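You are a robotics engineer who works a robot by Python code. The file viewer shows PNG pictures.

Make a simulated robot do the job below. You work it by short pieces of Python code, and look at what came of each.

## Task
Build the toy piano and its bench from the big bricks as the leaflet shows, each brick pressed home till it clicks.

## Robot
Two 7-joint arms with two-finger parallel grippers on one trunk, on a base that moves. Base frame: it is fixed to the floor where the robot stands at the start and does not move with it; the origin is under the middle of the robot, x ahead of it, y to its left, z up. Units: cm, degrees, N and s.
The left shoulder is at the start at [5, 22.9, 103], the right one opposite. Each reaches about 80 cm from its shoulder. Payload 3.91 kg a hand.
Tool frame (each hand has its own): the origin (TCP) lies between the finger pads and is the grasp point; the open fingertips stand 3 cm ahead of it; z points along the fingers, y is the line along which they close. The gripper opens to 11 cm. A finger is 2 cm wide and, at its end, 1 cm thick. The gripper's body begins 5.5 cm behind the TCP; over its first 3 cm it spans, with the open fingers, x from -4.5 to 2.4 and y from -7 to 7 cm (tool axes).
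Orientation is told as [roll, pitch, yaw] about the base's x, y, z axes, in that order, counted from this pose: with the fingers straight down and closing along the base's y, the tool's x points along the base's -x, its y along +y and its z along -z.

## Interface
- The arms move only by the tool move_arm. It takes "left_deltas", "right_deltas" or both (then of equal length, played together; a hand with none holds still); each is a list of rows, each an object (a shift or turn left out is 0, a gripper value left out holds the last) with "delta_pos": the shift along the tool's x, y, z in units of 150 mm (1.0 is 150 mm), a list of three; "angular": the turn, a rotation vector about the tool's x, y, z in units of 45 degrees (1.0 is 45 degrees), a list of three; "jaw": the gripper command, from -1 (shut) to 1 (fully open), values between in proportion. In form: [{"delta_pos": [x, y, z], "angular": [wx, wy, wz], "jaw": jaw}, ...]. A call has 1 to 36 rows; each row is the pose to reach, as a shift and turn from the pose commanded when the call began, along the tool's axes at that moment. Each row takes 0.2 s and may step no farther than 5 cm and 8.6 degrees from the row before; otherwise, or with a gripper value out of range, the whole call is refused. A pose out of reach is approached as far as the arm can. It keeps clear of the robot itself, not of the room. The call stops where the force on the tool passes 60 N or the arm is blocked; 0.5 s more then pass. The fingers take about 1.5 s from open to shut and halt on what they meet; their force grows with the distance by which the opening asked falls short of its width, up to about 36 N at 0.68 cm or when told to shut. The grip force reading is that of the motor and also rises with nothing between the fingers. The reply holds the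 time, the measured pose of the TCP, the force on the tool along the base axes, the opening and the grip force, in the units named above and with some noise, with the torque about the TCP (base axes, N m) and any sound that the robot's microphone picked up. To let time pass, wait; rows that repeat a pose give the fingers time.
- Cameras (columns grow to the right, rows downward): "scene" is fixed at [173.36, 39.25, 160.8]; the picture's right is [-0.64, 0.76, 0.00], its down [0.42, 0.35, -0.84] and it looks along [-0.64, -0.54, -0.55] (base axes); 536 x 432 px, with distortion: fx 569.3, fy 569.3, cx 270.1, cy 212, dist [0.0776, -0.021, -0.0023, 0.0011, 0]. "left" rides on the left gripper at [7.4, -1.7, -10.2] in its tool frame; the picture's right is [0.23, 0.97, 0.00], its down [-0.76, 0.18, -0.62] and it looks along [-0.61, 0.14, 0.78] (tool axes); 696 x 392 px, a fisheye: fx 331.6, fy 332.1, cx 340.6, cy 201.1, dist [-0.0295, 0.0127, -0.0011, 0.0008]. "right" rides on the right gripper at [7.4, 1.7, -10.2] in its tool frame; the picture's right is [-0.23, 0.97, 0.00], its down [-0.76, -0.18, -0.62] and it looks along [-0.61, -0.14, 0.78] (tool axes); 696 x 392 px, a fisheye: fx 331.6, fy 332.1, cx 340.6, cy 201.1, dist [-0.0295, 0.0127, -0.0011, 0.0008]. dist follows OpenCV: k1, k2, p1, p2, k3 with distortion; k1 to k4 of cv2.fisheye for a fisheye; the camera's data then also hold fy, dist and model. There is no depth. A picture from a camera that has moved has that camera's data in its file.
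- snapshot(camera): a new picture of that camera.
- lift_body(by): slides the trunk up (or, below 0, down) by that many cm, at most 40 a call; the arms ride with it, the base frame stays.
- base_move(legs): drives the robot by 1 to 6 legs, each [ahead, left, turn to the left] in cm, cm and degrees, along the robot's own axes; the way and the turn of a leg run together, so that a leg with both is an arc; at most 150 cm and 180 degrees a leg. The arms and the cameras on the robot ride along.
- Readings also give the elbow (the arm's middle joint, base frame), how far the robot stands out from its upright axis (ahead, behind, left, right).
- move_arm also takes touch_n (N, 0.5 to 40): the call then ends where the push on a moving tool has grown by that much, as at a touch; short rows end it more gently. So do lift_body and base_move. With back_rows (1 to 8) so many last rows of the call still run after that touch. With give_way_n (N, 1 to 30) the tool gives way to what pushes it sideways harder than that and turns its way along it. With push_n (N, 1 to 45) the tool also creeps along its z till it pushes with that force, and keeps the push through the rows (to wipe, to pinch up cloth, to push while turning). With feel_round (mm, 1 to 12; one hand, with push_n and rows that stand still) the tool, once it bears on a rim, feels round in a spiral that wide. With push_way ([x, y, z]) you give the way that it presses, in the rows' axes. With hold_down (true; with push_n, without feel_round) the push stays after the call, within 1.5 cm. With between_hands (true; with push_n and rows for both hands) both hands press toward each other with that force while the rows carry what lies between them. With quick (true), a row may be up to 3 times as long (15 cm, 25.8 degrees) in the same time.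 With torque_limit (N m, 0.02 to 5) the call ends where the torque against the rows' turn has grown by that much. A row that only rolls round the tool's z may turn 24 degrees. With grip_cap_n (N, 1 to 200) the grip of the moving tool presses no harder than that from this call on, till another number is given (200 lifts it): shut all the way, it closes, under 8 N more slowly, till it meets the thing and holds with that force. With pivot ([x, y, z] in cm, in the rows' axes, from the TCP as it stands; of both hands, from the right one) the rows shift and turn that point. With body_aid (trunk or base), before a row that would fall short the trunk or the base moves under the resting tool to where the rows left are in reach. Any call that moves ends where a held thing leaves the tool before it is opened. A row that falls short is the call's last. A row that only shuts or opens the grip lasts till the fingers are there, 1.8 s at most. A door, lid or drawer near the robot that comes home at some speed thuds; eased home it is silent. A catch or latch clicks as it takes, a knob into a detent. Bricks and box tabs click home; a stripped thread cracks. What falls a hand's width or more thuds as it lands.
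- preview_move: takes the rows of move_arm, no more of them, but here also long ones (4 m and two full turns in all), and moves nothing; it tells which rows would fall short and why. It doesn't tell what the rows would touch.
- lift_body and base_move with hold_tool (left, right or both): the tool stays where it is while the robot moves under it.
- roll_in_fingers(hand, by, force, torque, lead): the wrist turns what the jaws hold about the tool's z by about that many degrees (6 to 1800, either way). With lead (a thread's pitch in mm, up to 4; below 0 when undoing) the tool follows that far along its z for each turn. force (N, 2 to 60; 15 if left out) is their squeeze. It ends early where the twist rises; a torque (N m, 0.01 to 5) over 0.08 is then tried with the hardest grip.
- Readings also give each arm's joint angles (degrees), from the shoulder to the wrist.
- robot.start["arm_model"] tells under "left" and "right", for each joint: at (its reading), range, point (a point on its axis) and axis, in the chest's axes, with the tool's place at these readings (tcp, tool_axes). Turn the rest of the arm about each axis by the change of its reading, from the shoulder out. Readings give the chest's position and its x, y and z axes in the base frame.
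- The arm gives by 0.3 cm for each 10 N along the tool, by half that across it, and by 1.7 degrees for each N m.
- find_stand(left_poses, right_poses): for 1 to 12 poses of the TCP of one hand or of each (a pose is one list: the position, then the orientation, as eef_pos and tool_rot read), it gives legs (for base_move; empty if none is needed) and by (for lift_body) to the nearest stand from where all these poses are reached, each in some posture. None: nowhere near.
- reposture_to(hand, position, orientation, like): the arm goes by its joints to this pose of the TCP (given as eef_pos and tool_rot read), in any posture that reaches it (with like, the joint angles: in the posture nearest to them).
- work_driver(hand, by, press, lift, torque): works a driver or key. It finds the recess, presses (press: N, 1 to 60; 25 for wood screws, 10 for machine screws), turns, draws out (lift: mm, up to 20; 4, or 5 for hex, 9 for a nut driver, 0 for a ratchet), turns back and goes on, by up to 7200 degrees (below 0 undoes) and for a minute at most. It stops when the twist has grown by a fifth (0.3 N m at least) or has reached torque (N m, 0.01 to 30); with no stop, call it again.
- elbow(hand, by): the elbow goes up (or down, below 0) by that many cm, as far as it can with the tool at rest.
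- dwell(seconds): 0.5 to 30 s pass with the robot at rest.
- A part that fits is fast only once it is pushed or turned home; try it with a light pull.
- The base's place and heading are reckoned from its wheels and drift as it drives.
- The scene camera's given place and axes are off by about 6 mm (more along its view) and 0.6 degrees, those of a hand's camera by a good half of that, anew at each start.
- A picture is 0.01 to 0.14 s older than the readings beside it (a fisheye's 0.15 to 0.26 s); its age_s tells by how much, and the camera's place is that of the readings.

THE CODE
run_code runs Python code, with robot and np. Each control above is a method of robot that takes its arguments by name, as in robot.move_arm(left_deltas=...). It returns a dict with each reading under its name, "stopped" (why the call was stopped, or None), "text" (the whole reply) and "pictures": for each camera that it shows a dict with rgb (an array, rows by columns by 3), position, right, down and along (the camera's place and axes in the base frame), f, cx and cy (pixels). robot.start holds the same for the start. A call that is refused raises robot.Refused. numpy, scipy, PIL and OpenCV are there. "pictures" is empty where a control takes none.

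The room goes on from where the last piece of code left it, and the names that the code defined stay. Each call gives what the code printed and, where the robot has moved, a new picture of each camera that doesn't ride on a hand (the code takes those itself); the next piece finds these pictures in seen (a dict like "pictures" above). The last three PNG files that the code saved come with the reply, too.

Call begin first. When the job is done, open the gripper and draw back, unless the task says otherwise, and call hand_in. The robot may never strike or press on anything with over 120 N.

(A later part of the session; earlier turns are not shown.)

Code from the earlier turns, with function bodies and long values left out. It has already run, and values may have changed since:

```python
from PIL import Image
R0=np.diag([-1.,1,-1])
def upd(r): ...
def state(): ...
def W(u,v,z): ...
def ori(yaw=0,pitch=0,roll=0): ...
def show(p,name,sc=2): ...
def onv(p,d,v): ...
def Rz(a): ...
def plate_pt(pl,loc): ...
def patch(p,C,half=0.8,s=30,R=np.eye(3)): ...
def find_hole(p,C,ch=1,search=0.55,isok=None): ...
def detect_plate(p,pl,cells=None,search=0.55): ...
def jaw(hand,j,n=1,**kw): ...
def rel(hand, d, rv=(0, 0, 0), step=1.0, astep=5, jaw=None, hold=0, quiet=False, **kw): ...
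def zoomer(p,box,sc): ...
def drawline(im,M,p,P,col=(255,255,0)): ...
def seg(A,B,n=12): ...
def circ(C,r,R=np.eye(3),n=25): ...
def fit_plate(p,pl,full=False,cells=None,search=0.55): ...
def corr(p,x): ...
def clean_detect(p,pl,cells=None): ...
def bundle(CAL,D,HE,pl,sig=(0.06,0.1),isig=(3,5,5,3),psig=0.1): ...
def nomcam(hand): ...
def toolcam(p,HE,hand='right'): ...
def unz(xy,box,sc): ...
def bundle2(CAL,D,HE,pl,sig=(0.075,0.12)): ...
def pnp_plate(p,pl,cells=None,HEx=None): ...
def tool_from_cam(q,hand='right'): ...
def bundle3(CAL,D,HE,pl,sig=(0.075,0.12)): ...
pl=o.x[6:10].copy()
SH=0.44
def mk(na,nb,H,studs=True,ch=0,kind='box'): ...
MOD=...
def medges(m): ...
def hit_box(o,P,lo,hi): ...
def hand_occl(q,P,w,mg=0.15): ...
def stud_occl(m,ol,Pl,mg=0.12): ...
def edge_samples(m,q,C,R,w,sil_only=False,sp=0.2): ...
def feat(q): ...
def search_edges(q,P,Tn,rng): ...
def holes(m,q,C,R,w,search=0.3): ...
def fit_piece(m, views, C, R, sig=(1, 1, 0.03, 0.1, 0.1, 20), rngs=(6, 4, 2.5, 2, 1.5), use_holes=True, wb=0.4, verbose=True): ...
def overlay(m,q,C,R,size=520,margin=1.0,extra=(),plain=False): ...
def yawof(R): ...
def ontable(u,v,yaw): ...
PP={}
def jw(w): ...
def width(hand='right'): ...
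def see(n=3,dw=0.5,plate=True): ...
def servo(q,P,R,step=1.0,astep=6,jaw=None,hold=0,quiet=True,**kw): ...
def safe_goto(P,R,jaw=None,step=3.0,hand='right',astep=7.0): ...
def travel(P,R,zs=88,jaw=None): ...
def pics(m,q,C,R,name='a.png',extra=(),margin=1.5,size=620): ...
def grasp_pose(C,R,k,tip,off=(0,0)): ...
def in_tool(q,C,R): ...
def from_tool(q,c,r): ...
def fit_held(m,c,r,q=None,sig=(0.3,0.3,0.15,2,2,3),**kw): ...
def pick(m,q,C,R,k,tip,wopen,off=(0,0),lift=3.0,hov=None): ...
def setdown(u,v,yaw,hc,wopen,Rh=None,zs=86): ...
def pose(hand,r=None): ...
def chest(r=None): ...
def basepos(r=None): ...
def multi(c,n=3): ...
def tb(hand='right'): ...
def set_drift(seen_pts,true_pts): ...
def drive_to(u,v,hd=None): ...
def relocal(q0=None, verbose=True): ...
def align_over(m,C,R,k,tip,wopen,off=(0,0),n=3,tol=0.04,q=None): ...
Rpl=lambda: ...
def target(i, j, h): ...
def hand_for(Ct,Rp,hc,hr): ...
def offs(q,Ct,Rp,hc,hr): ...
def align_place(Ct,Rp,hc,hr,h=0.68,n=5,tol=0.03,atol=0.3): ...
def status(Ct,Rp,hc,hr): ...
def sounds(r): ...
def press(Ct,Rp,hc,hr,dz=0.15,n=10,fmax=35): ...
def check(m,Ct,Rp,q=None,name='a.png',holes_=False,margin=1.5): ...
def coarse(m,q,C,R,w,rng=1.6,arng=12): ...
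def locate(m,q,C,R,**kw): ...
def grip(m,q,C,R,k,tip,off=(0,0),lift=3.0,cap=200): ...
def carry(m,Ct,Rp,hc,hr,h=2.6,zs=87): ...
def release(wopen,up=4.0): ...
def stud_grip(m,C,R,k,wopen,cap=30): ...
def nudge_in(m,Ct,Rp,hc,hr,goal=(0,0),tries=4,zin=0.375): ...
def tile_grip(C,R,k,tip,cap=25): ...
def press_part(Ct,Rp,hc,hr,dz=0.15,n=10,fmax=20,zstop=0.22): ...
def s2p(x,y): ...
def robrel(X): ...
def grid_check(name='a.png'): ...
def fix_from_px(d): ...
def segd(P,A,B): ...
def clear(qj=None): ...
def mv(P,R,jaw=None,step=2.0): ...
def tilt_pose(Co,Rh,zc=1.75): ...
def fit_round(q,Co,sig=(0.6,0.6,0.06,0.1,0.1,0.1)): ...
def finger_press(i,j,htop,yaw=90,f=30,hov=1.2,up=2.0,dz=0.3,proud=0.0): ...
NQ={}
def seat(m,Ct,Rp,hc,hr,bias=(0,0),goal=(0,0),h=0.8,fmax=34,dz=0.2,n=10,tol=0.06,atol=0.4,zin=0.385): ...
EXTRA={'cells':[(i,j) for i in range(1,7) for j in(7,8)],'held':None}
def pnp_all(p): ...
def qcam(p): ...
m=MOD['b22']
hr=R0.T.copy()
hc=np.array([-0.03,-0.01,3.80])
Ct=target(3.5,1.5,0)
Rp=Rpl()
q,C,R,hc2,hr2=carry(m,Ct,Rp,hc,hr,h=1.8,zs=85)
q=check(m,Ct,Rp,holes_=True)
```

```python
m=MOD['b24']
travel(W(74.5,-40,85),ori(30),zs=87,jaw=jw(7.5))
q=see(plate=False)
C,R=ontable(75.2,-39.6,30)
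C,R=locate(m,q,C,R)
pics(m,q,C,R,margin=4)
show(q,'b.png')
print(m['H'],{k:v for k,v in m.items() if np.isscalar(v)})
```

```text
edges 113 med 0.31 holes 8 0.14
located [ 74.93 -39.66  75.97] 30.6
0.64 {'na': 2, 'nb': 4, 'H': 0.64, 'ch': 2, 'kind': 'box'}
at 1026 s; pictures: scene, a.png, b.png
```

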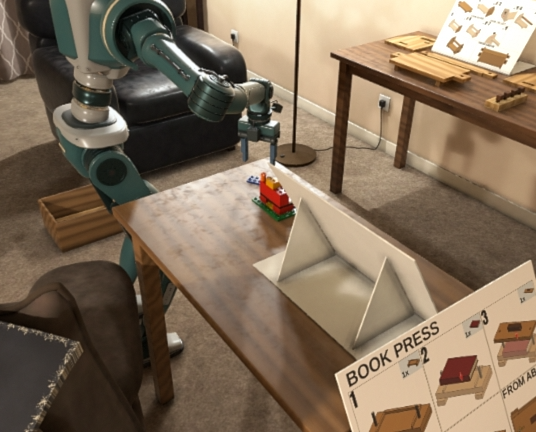

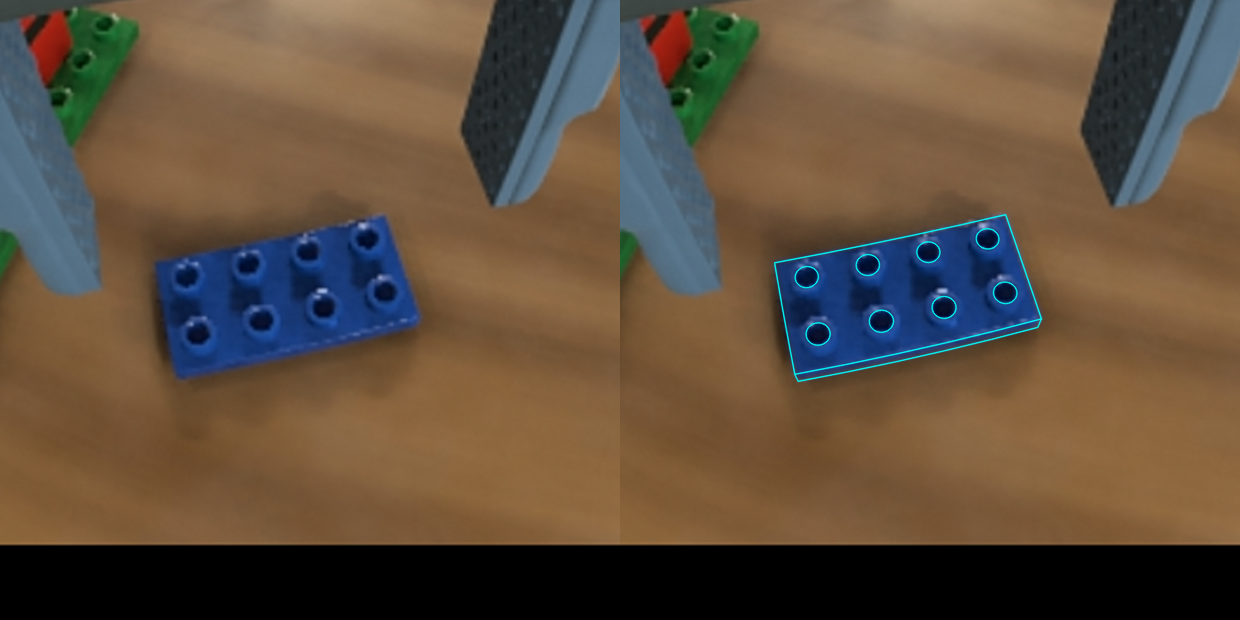

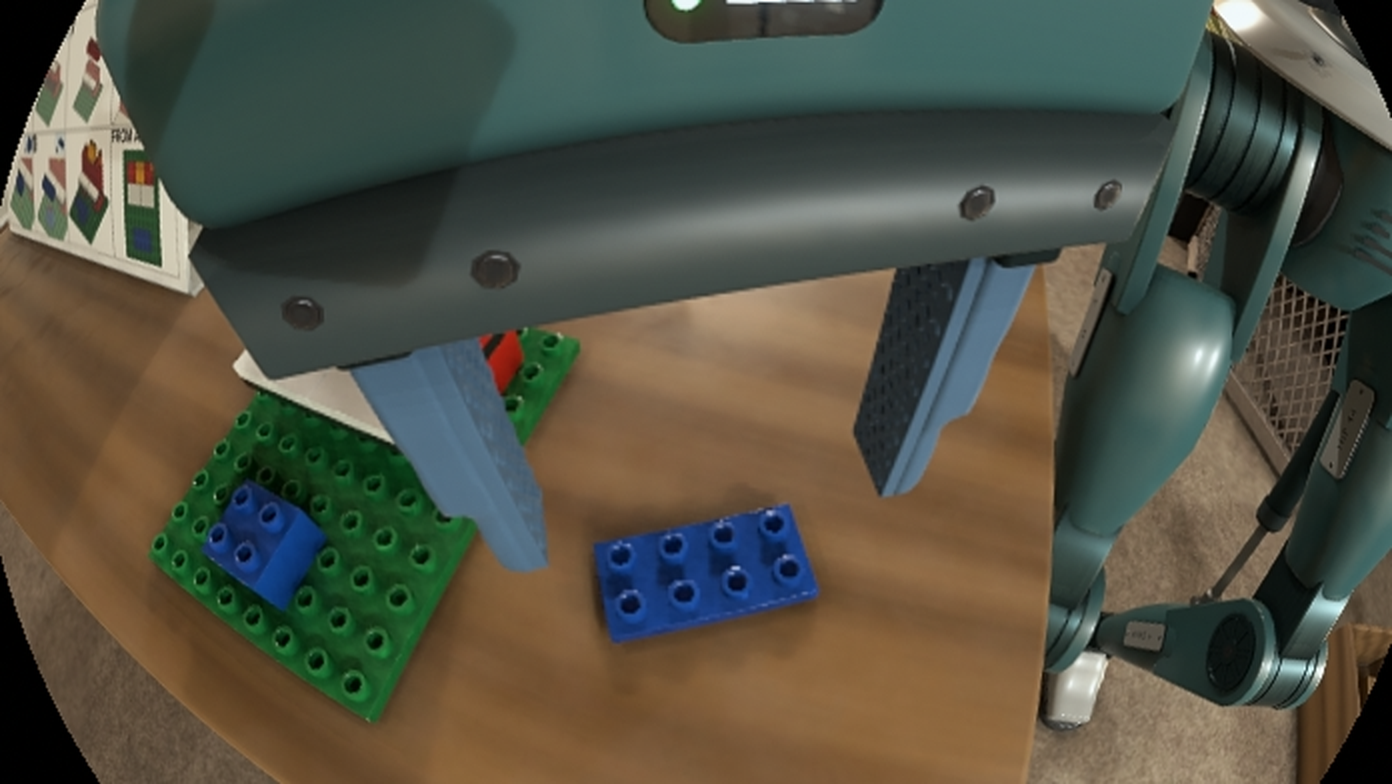

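```python
k=0
q,C,R,c=stud_grip(m,C,R,k,6.08)
tb()
```

```text
edges 113 med 0.27 holes 8 0.13
  off by [ 0.45  0.27 -4.61] [0.51 0.25 0.69]
  edges 109 med 0.56 holes 8 0.18
  off by [ 0.11 -0.02  0.04] [ 0.12 -0.06  0.41]
  edges 109 med 0.45 holes 8 0.18
  off by [ 0.02  0.04 -0.07] [-0.03 -0.19 -0.28]
right t 1033.6 uvz [ 74.67 -39.68  79.69] rpy [ 0.   0.  30.8] F [ 0.3 -0.6  1. ] T [ 0.   -0.02 -0.02] w 6.04 gf 0.0 stop: stopped in row 16 (right hand): the force on the tool changed by as much as was asked; the commanded pose now  
  edges 84 med 0.24 holes 0 0.00
  piece in tool [-0.13 -0.08  3.75]
right t 1034.1 uvz [ 74.67 -39.67  79.69] rpy [ 0.   0.  30.8] F [ 0.2  0.7 -0.2] T [ 0.   -0.02 -0.01] w 6.04 gf 0.0 stop:
at 1034 s; pictures: scene, a.png
```

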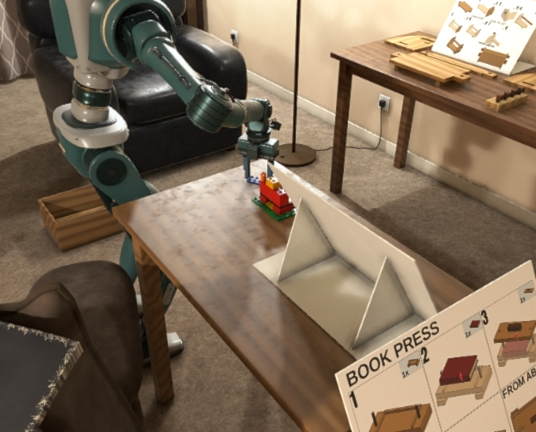

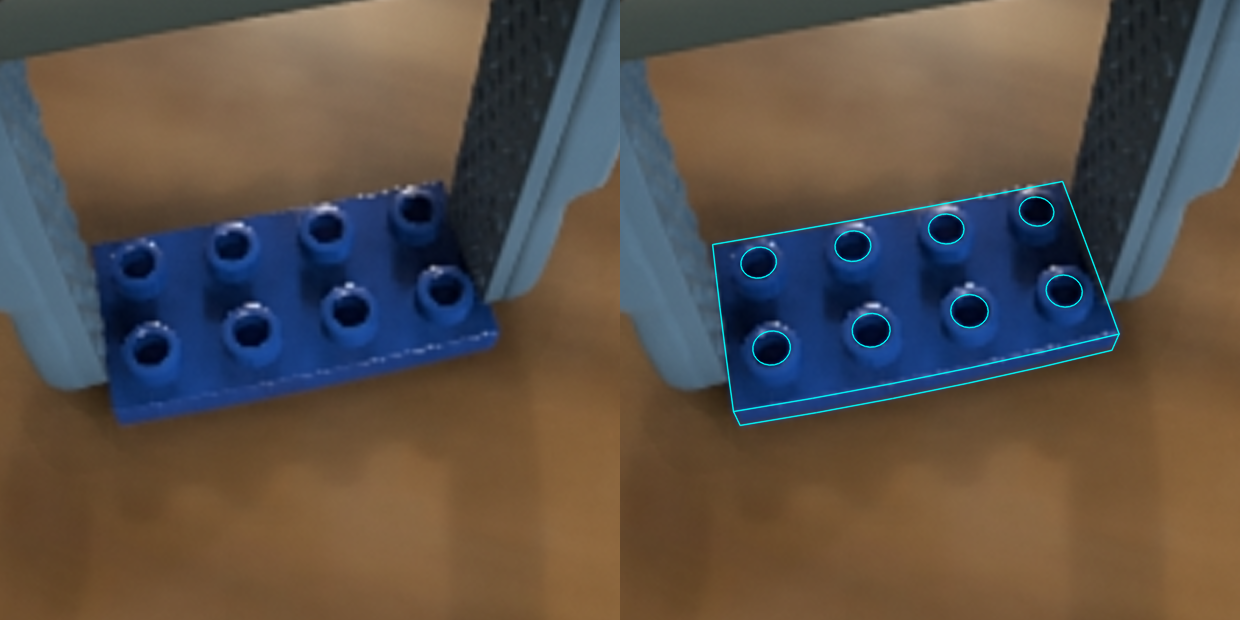

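```python
rel('right',[0,0,0.2],step=0.1,quiet=True)
rel('right',[0.08*np.cos(np.radians(30.8)),0.08*np.sin(np.radians(30.8)),0],step=0.1,quiet=True)
r=rel('right',[0,0,-0.5],step=0.05,touch_n=2.5)
q=see(plate=False); C,R=fit_piece(m,[(q,width()+0.1)],C,R,sig=(0.3,0.3,0.2,0.15,0.15,3),rngs=(3,2,1.5),use_holes=True); c,r_=in_tool(q,C,R); print(c)
jaw('right',-1,grip_cap_n=25); upd(robot.dwell(seconds=0.6)); tb()
rel('right',[0,0,3.0],step=0.5)
hc=np.array([c[0],0,3.66]); hr=(Rz(k)@R0).T
q,C,R,hc2,hr2=fit_held(m,hc,hr,q=see(plate=False),sig=(0.2,0.1,0.06,0.5,1,1),use_holes=True)
pics(m,q,C,R)
```

```text
right t 1037.3 uvz [ 74.94 -39.51  79.59] rpy [ 0.   0.  30.8] F [-0.4 -0.3  0.6] T [-0.01 -0.03  0.  ] w 6.04 gf 0.0 stop: stopped in row 8 (right hand): the force on the tool changed by as much as was asked; the commanded pose now l 
  edges 97 med 0.52 holes 8 0.18
[ 0.12 -0.1   3.61]
right t 1039.0 uvz [ 74.93 -39.52  79.61] rpy [ 0.3  0.2 30.8] F [-0.6 -0.1  0. ] T [-0.03 -0.02 -0.01] w 5.7 gf 23.8 stop:  
right t 1040.5 uvz [ 74.95 -39.59  82.67] rpy [ 0.3  0.2 30.8] F [-0.   0.2  0.5] T [-0.01  0.04  0.  ] w 5.7 gf 23.8 stop:  
  edges 83 med 0.82 holes 8 0.16
  in hand: pos [ 0.11 -0.02  3.63] turn [ 0.57 -0.08  0.23]
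at 1041 s; pictures: scene, a.png
```

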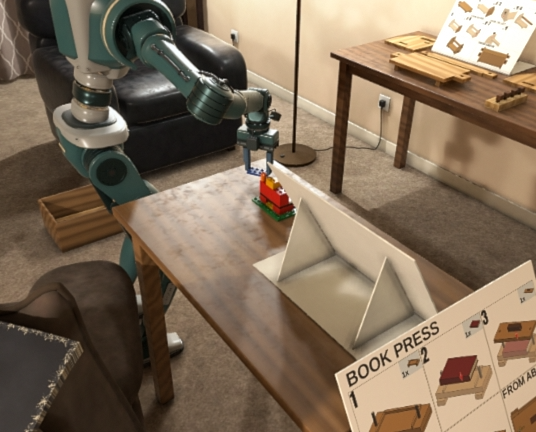

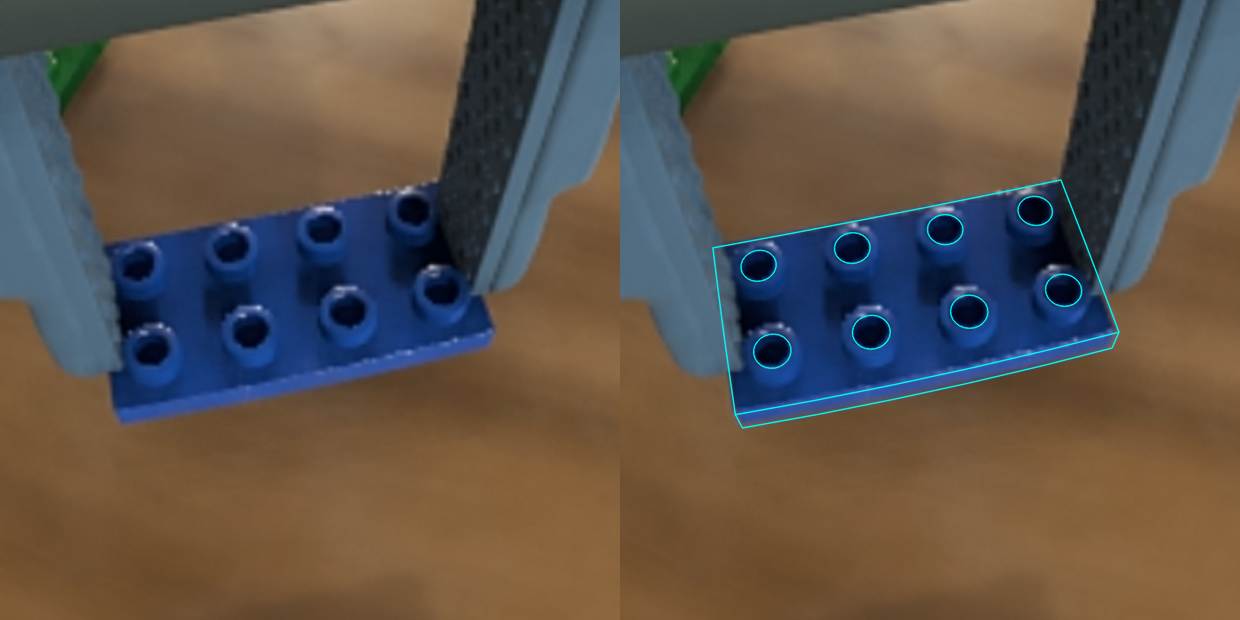

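```python
hc=np.array([0.11,0.0,3.65]); hr=(Rz(0)@R0).T
Ct=target(3.5,1.5,1.92); Rp=Rpl()
EXTRA['cells']=[]; EXTRA['held']=None
q,C,R,hc2,hr2=carry(m,Ct,Rp,hc,hr,h=1.8,zs=86.5)
print(NQ['n'])
q,C,R,hc3,hr3=fit_held(m,hc,hr,q=q,sig=(0.2,0.1,0.04,0.5,0.7,1),use_holes=True)
pics(m,q,C,R,extra=[(m,Ct,Rp,(255,0,255))],margin=2.5)
show(q,'b.png')
```

```text
hand to [ 70.12 -25.38  84.01] [ 0.    0.   -1.71]
[14.4, 78.7, -34.8, 93.7, -103.0, 71.2, 8.5]
  edges 81 med 0.14 holes 0 0.00
  in hand: pos [0.06 0.   3.68] turn [-0.13  0.49  0.13]
(20, 0, 0.33)
  edges 81 med 0.51 holes 8 0.23
  in hand: pos [ 0.09 -0.    3.65] turn [ 0.   -0.01 -0.04]
at 1045 s; pictures: scene, a.png, b.png
```

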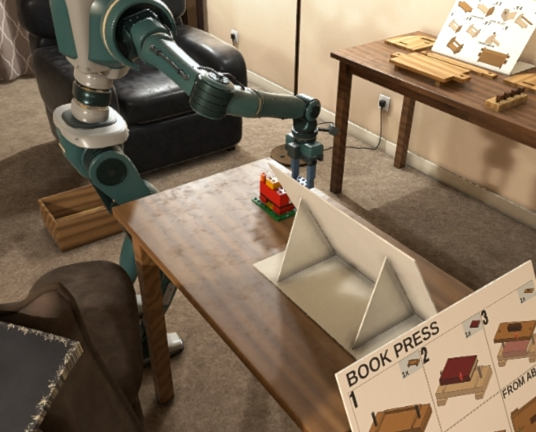

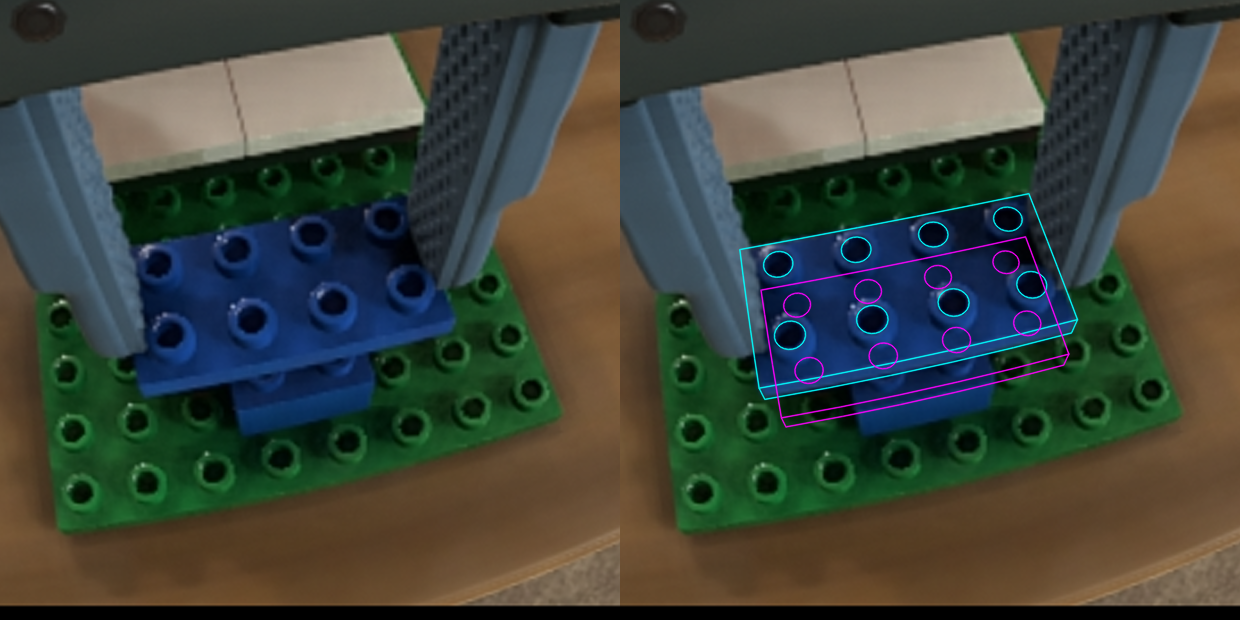

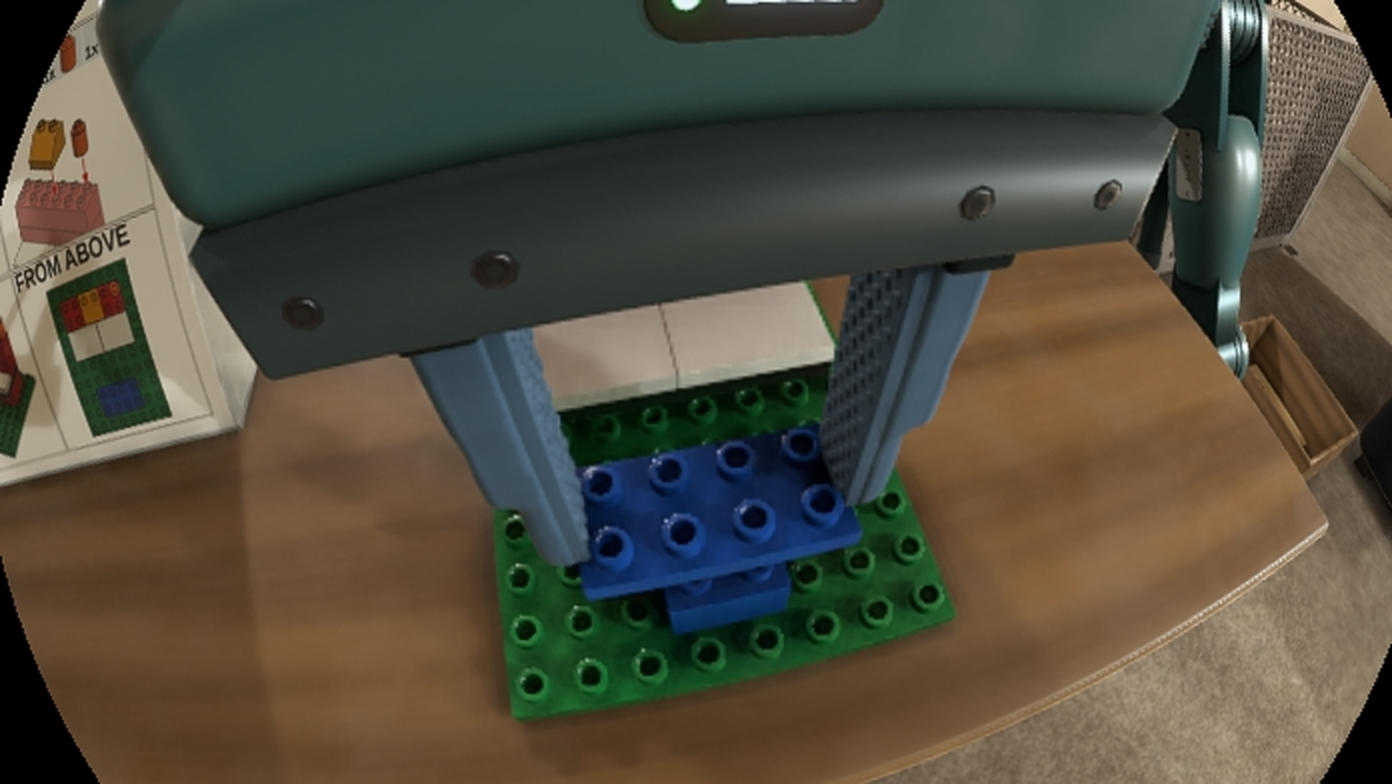

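```python
hc=np.array([0.095,0.0,3.65])
q=seat(m,Ct,Rp,hc,hr,goal=(0.01,0),fmax=24,dz=0.18,zin=0.39)
```

```text
piece vs seat [0.02 0.16 1.82] [ 0.11 -0.25 -0.07]
  piece vs seat [ 0.03 -0.08  0.75] [-0.29  0.08 -0.04]
  piece vs seat [ 0.03 -0.03  0.79] [ 0.15 -0.26 -0.03]
  studs (22, 0, 0.35)
  piece vs seat [0.   0.03 0.36] [-0.02 -0.16 -0.04] F [ 1.1 -0.9 -0.4] T [-0.02 -0.02 -0.01]
  piece vs seat [0.   0.03 0.35] [ 0.02 -0.16 -0.03] F [ 1.4 -0.9  4.1] T [-0.06 -0.04  0.02] w 5.7
  piece vs seat [-0.    0.03  0.33] [ 0.01 -0.2  -0.02] F [ 1.9 -0.2  8. ] T [-0.02 -0.07  0.02] w 5.7
  piece vs seat [-0.01  0.01  0.1 ] [ 0.19 -0.28  0.06] F [ 2.3 -0.2  7.9] T [-0.05 -0.1   0.03] w 5.7
['heard: click'] None
  piece vs seat [-0.01  0.01  0.05] [ 0.14 -0.29 -0.01] F [ 2.6 -1.   9.7] T [ 0.   -0.08  0.04] w 5.7
at 1059 s; pictures: scene, a.png
```

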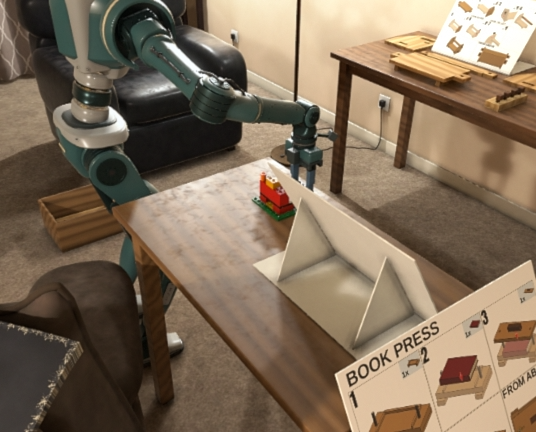

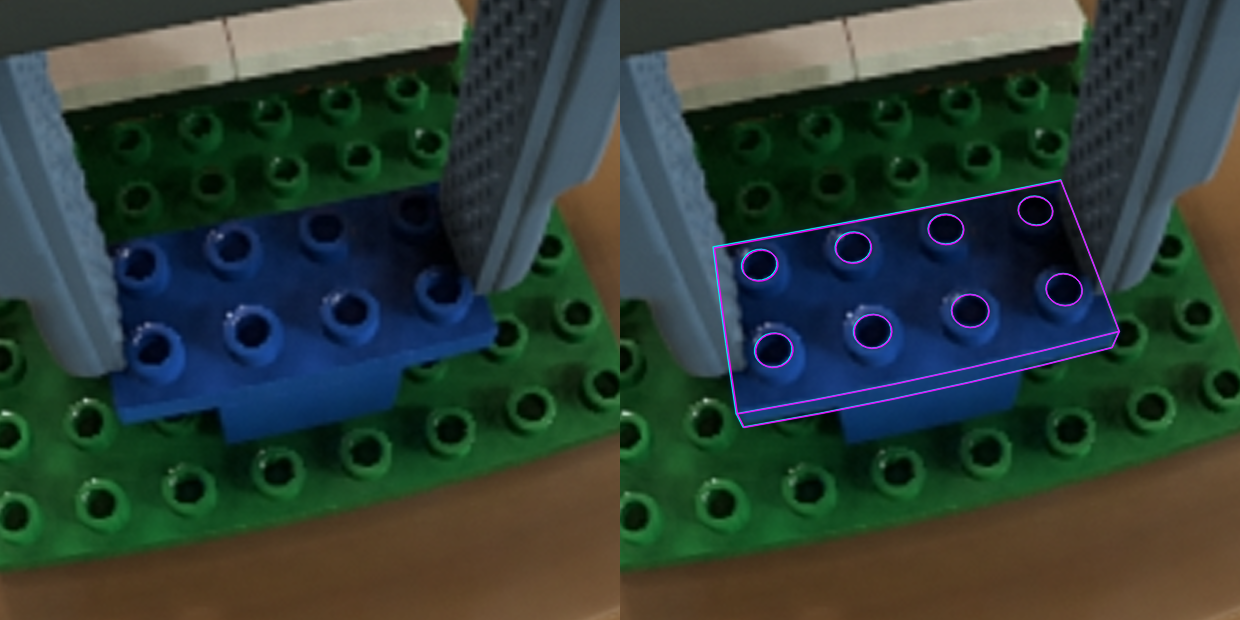

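```python
release(7.4,4.0)
q=check(m,Ct,Rp,holes_=True,margin=2.5)
relocal()
```

```text
right t 1062.7 uvz [ 69.93 -25.52  82.19] rpy [ 0.2  0.  -1.9] F [-0.2 -0.2  0.9] T [-0.02  0.06  0.01] w 5.7 gf 23.7 stop:  
right t 1065.5 uvz [ 69.75 -25.37  86.41] rpy [ 0.2  0.1 -1.9] F [0.7 0.3 0. ] T [-0.01  0.01 -0.03] w 7.36 gf 0.0 stop:  
  edges 113 med 0.22 holes 8 0.11
  placed vs seat [0.   0.01 0.04] [ 0.2  -0.11 -0.2 ]
plate seen at [ 74.73 -25.67  77.02  -1.73] 27
drift turn 0.021410858731961108 shift [0.09 0.15 0.  ]
at 1066 s; pictures: scene, a.png
```

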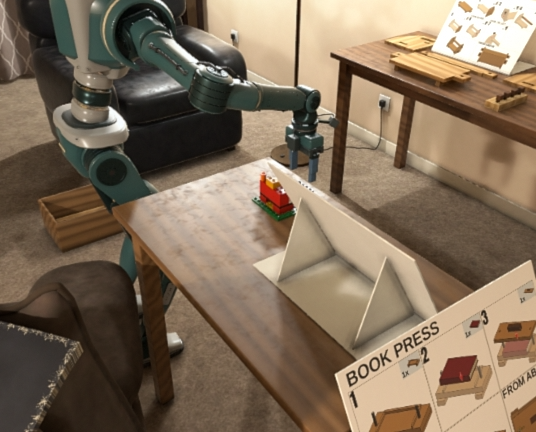

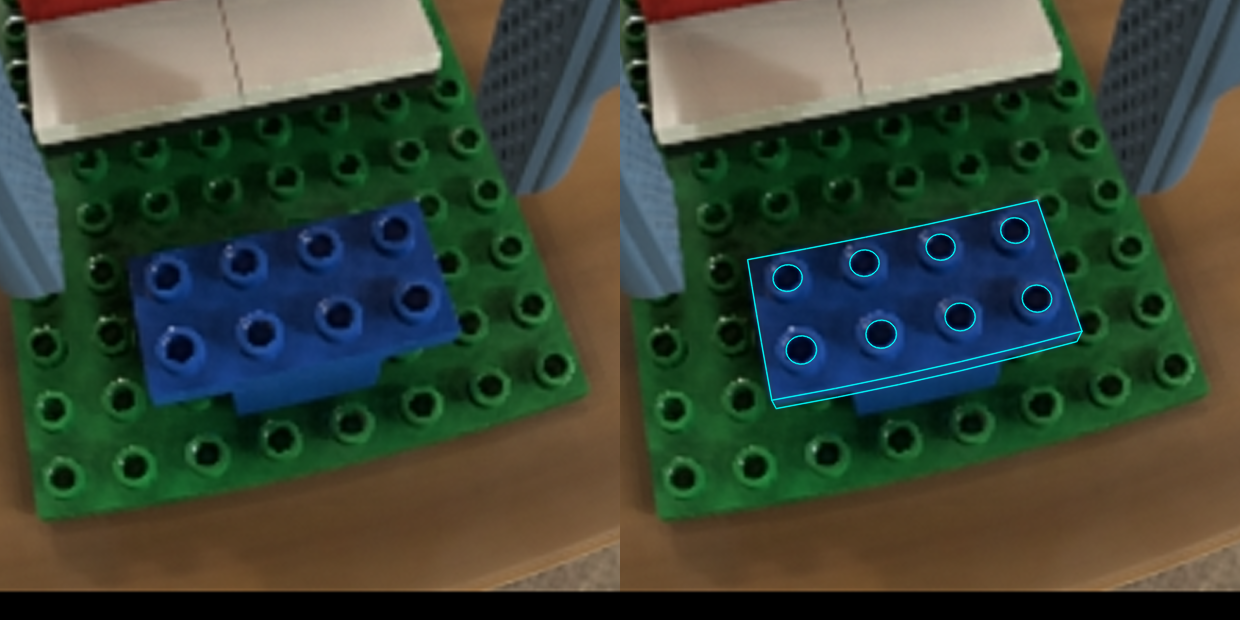

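```python
jaw('right',-1,grip_cap_n=200)
print(finger_press(3.5,1.5,1.92+0.64+SH,yaw=0,f=16,up=3.0))
tb()
```

```text
tip vs top [-0.12 -0.09  0.04] F [0.2 0.4 0.4] 
  tip vs top [-0.12 -0.08  0.02] F [ 0.7 -0.2  5.8] 
  tip vs top [-0.12 -0.08  0.01] F [ 1.1 -1.3 12. ] 
  tip vs top [-0.12 -0.08  0.01] F [ 2.7 -0.4 16.7] 
[]
right t 1081.2 uvz [ 69.81 -25.49  85.4 ] rpy [-0.3  0.4 -1.7] F [-0.  -0.3  0.5] T [ 0.06  0.02 -0.01] w 0.0 gf 25.5 stop:
at 1081 s; pictures: scene
```

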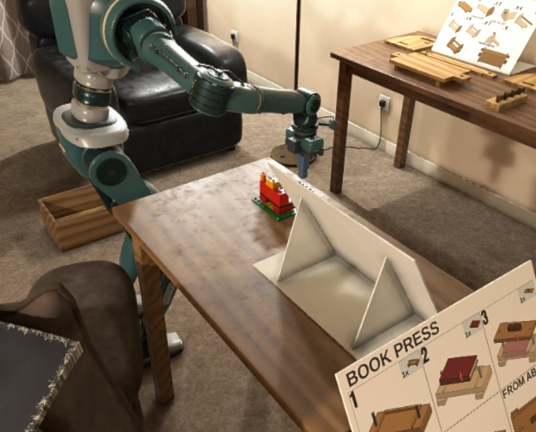

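```python
rel('right',[0,0,7],step=1.5)
jaw('right',1)
safe_goto(W(73,-25.5,93),ori(0,-15),step=2)
q=see(); show(q,'b.png'); tb()
import glob,os
print(sorted(glob.glob('*.png'),key=os.path.getmtime))
```

```text
right t 1082.6 uvz [ 69.68 -25.54  92.55] rpy [-0.2  0.4 -1.7] F [-0.2  0.8  0.7] T [ 0.02 -0.02  0.  ] w 0.0 gf 25.8 stop:  
right t 1086.1 uvz [ 73.19 -25.54  93.02] rpy [  0.1 -15.5  -0. ] F [0.1 0.1 0.2] T [-0.01  0.01  0.02] w 11.01 gf 0.0 stop:  
['left.png', 'right.png', 'scene.png', 'c.png', 'a.png', 'b.png']
at 1086 s; pictures: scene, b.png
```

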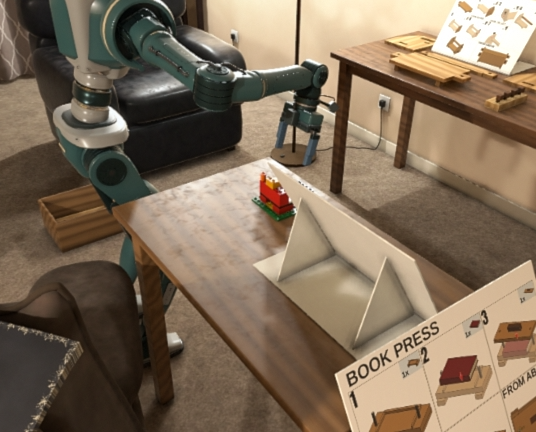

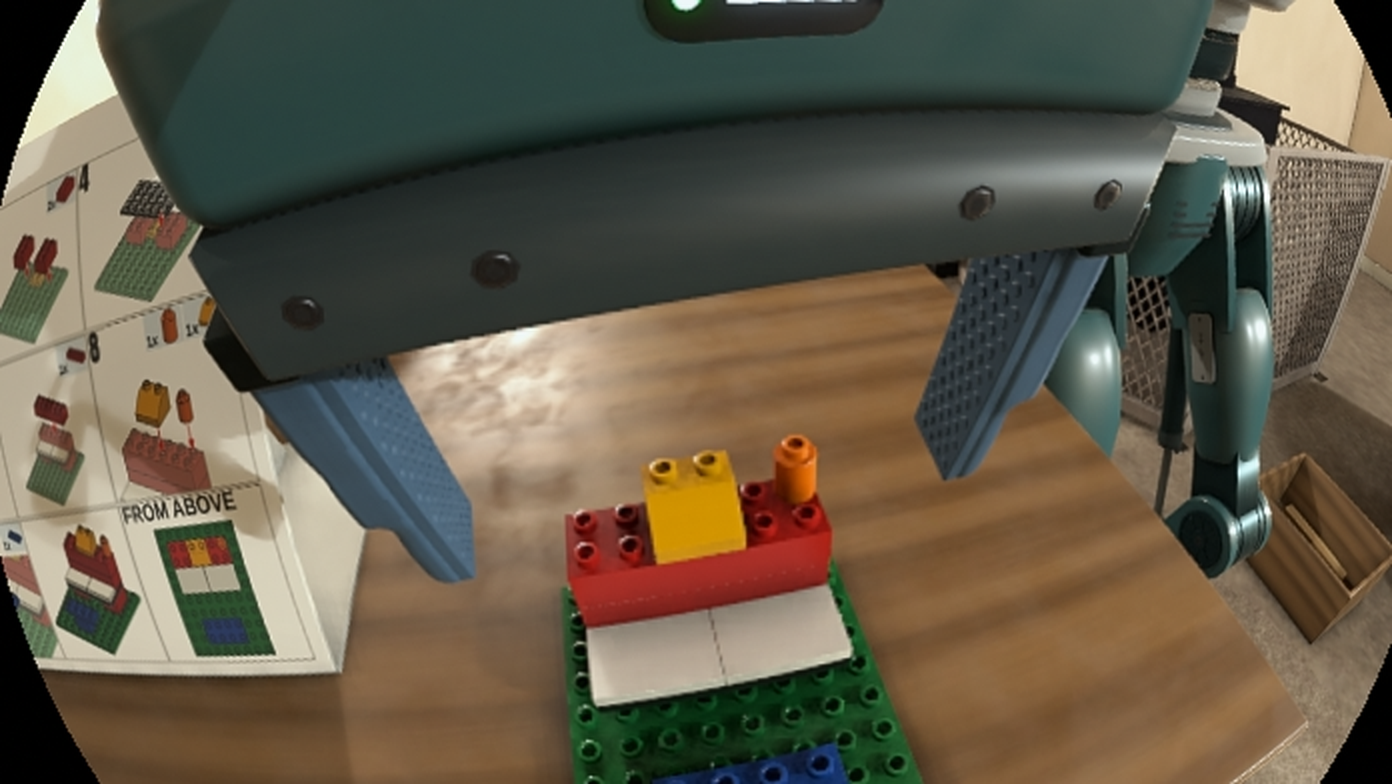

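```python
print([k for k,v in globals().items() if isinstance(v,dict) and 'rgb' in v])
for P,R_ in [(W(64,-25.5,90),ori(0,-25)),(W(64,-25.5,83),ori(0,-40))]:
    mv(P,R_)
qf=see(plate=False,n=4); show(qf,'b.png'); tb()
```

```text
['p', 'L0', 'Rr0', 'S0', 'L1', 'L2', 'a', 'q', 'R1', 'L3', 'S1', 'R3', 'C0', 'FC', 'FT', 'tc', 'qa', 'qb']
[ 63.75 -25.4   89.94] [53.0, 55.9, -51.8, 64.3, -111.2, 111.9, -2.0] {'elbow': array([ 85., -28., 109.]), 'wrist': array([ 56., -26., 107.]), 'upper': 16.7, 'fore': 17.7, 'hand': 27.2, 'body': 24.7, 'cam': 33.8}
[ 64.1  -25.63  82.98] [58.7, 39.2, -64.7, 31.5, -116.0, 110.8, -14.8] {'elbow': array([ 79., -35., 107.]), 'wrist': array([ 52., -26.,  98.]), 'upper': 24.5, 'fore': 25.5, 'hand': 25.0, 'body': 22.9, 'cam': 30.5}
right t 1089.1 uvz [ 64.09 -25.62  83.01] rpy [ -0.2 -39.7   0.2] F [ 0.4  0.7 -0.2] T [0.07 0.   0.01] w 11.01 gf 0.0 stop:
at 1089 s; pictures: scene, b.png
```

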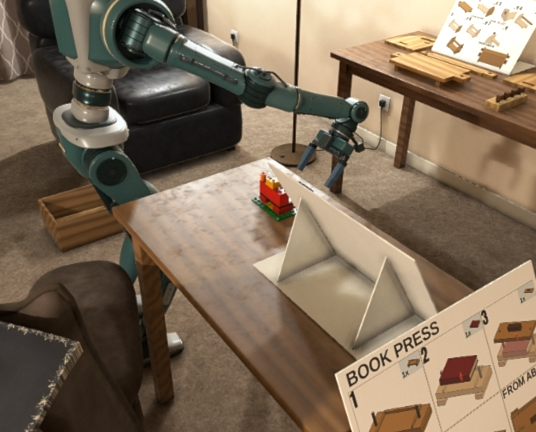

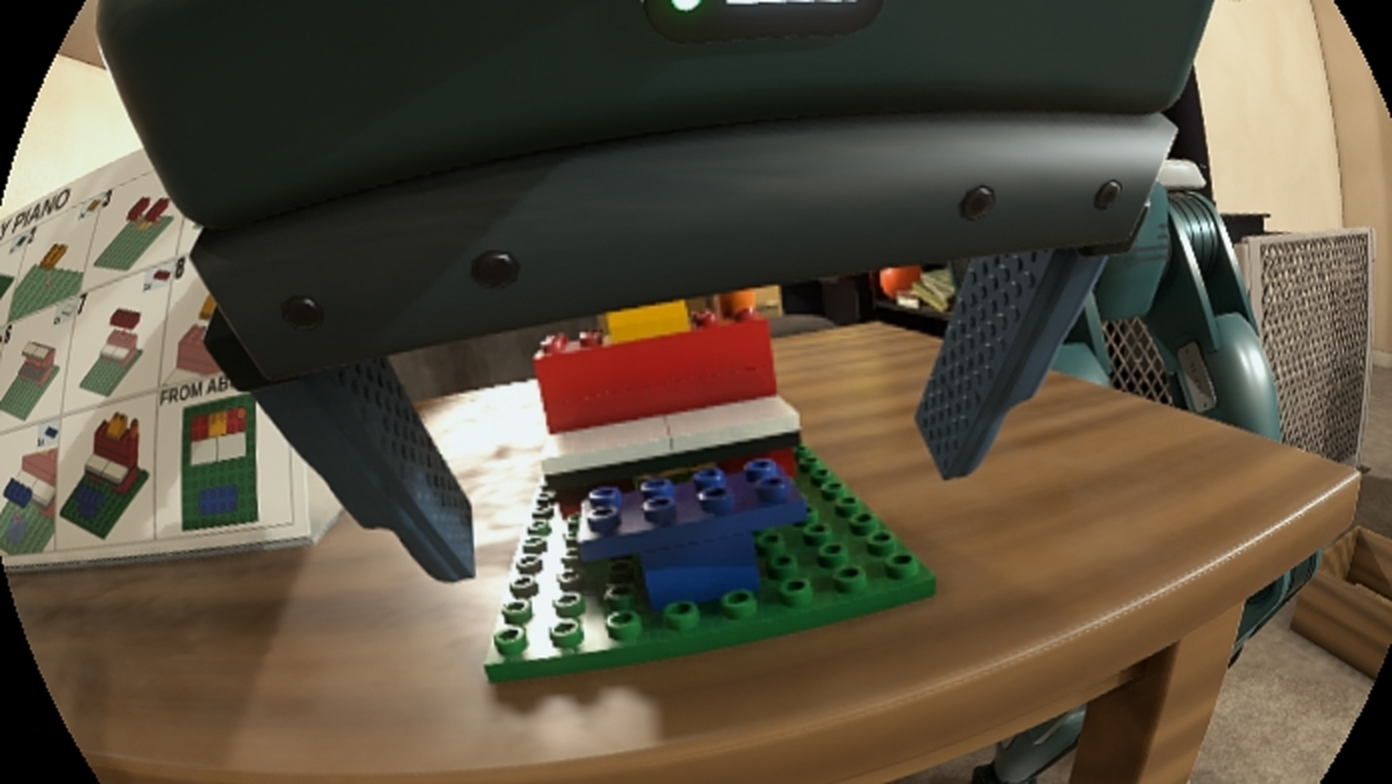

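```python
names=['L1','L2','R1','L3','R3','C0']
ims=[Image.fromarray(globals()[n]['rgb'][::-1,::-1]).resize((696,392)) for n in names]
Wd=Image.new('RGB',(1392,392*3))
for i,im in enumerate(ims): Wd.paste(im,((i%2)*696,(i//2)*392))
Wd.save('c.png')
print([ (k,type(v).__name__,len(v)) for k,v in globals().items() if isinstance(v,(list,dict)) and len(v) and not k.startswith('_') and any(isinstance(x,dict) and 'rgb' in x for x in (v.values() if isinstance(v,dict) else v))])
```

```text
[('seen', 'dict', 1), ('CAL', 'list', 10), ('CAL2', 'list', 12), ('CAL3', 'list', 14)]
at 1089 s; pictures: c.png
```

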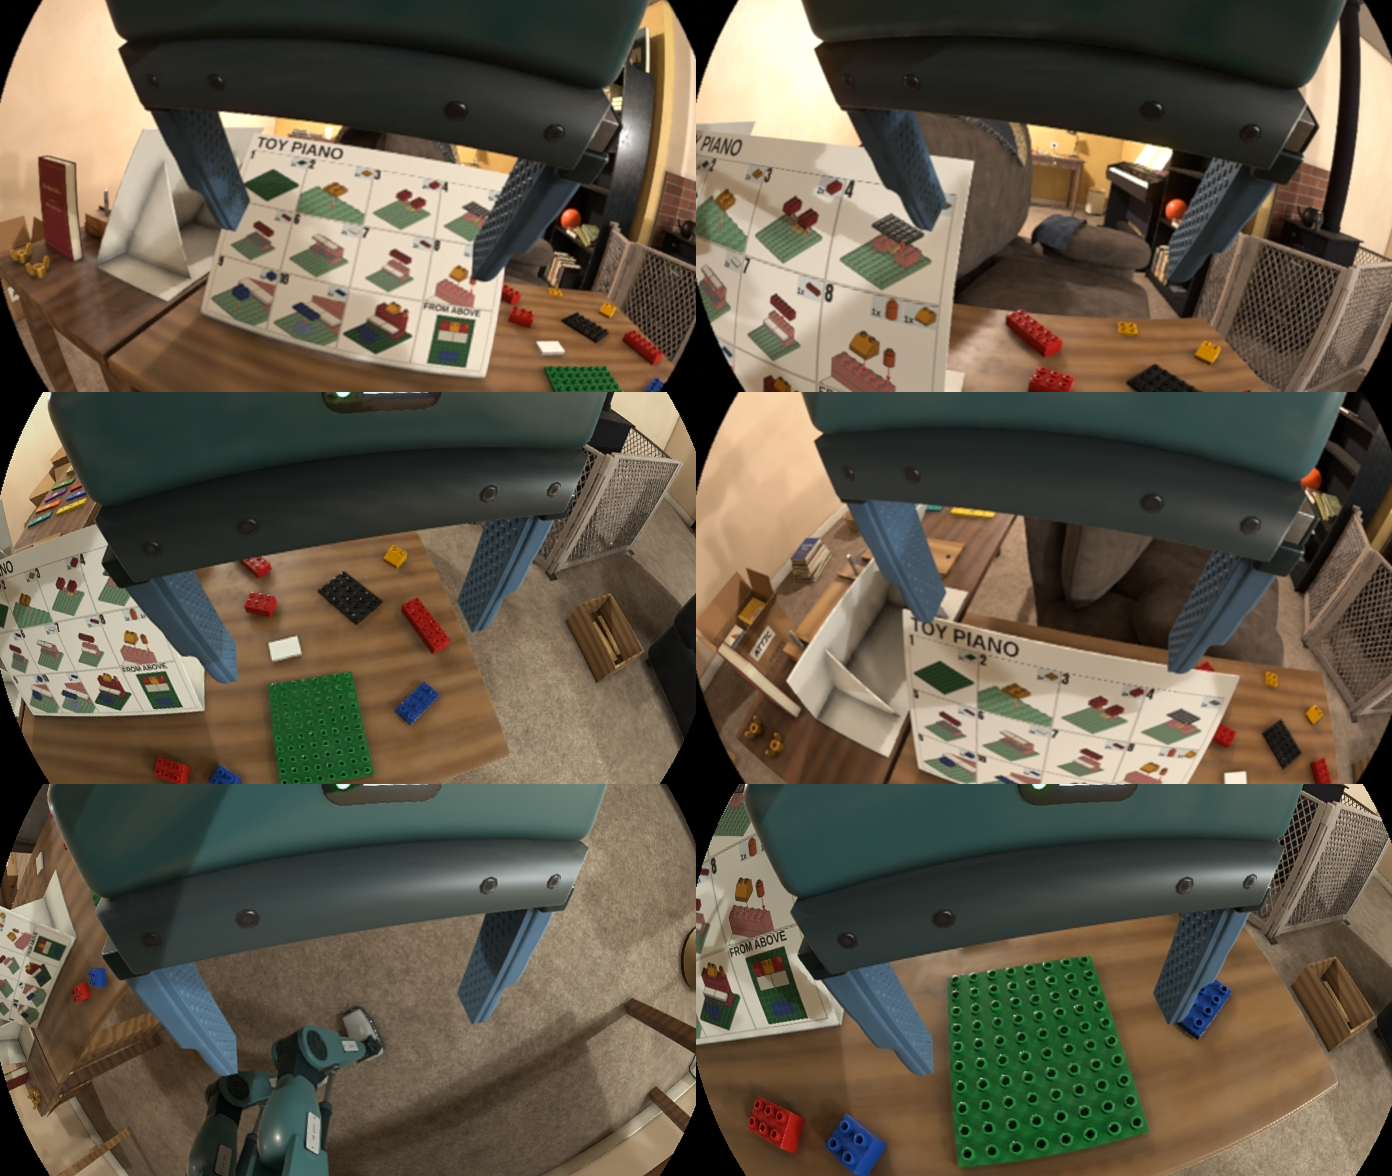

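```python
mv(W(64,-25.5,90),ori(0,-25))
mv(W(67,-17,88),ori(15,-25))
print(clear())
ql=see(plate=False,n=4); show(ql,'b.png'); tb()
```

```text
[ 64.01 -25.42  90.02] [55.2, 57.4, -56.4, 65.0, -108.2, 110.3, -1.5] {'elbow': array([ 86., -28., 110.]), 'wrist': array([ 56., -25., 107.]), 'upper': 16.5, 'fore': 17.5, 'hand': 27.0, 'body': 24.6, 'cam': 33.7}
[ 66.87 -16.99  88.1 ] [54.4, 61.7, -60.0, 57.5, -113.4, 102.0, -26.1] {'elbow': array([ 87., -27., 111.]), 'wrist': array([ 59., -19., 105.]), 'upper': 15.0, 'fore': 16.0, 'hand': 20.5, 'body': 20.6, 'cam': 28.5}
{'elbow': array([ 87., -27., 111.]), 'wrist': array([ 59., -19., 105.]), 'upper': np.float64(15.0), 'fore': np.float64(16.0), 'hand': np.float64(20.5), 'body': np.float64(20.6), 'cam': np.float64(28.5)}
right t 1092.6 uvz [ 66.87 -17.01  88.11] rpy [  0.1 -24.8  14.5] F [-0.2  0.3 -0.2] T [ 0.02 -0.01 -0.02] w 11.01 gf 0.1 stop:
at 1093 s; pictures: scene, b.png
```

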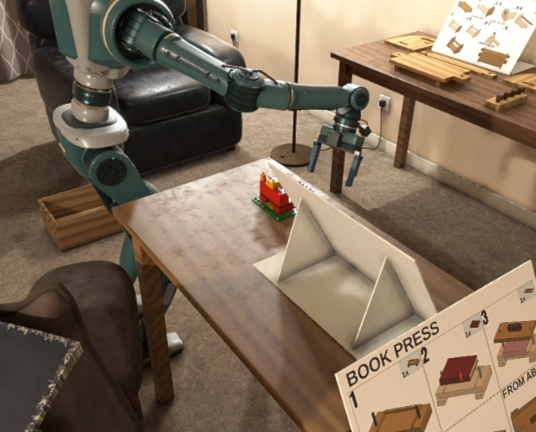

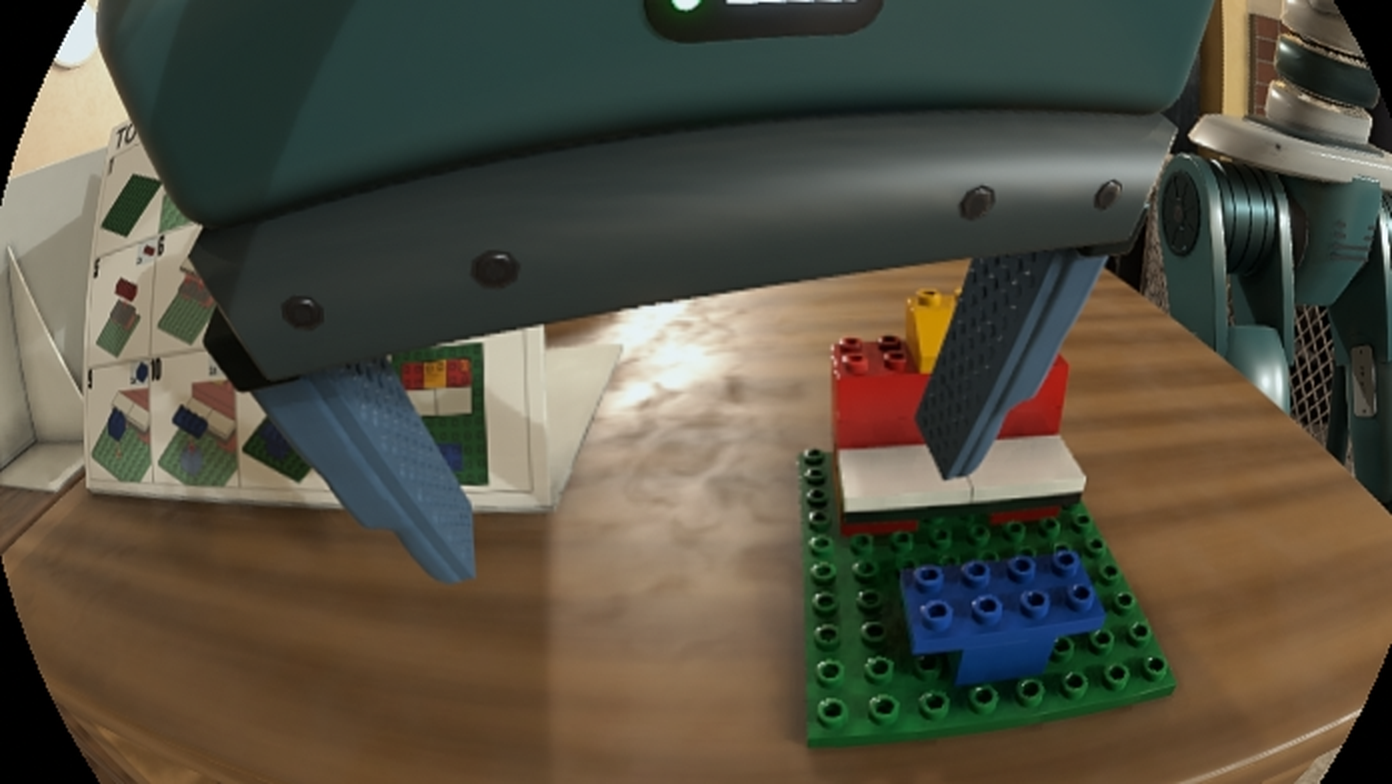

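```python
mv(W(70,-11,89),ori(25,-30))
c_=clear()
if min(c_['upper'],c_['fore'],c_['hand'],c_['body'])>9: mv(W(73,-6,89),ori(28,-33))
ql=see(plate=False,n=5); show(ql,'b.png'); tb()
```

```text
[ 70.14 -10.99  89.12] [55.7, 64.9, -63.6, 53.4, -118.9, 99.9, -42.9] {'elbow': array([ 89., -26., 112.]), 'wrist': array([ 61., -15., 105.]), 'upper': 14.3, 'fore': 15.2, 'hand': 17.0, 'body': 16.9, 'cam': 24.8}
[72.86 -6.05 88.99] [56.8, 64.8, -65.3, 43.6, -121.8, 96.0, -53.6] {'elbow': array([ 88., -26., 112.]), 'wrist': array([ 64., -11., 105.]), 'upper': 14.4, 'fore': 14.9, 'hand': 14.4, 'body': 13.1, 'cam': 21.7}
right t 1095.5 uvz [72.87 -6.04 88.98] rpy [ -0.3 -32.9  27.9] F [-0.2 -0.3 -0.6] T [-0.01 -0.    0.  ] w 11.01 gf 0.1 stop:
at 1095 s; pictures: scene, b.png
```

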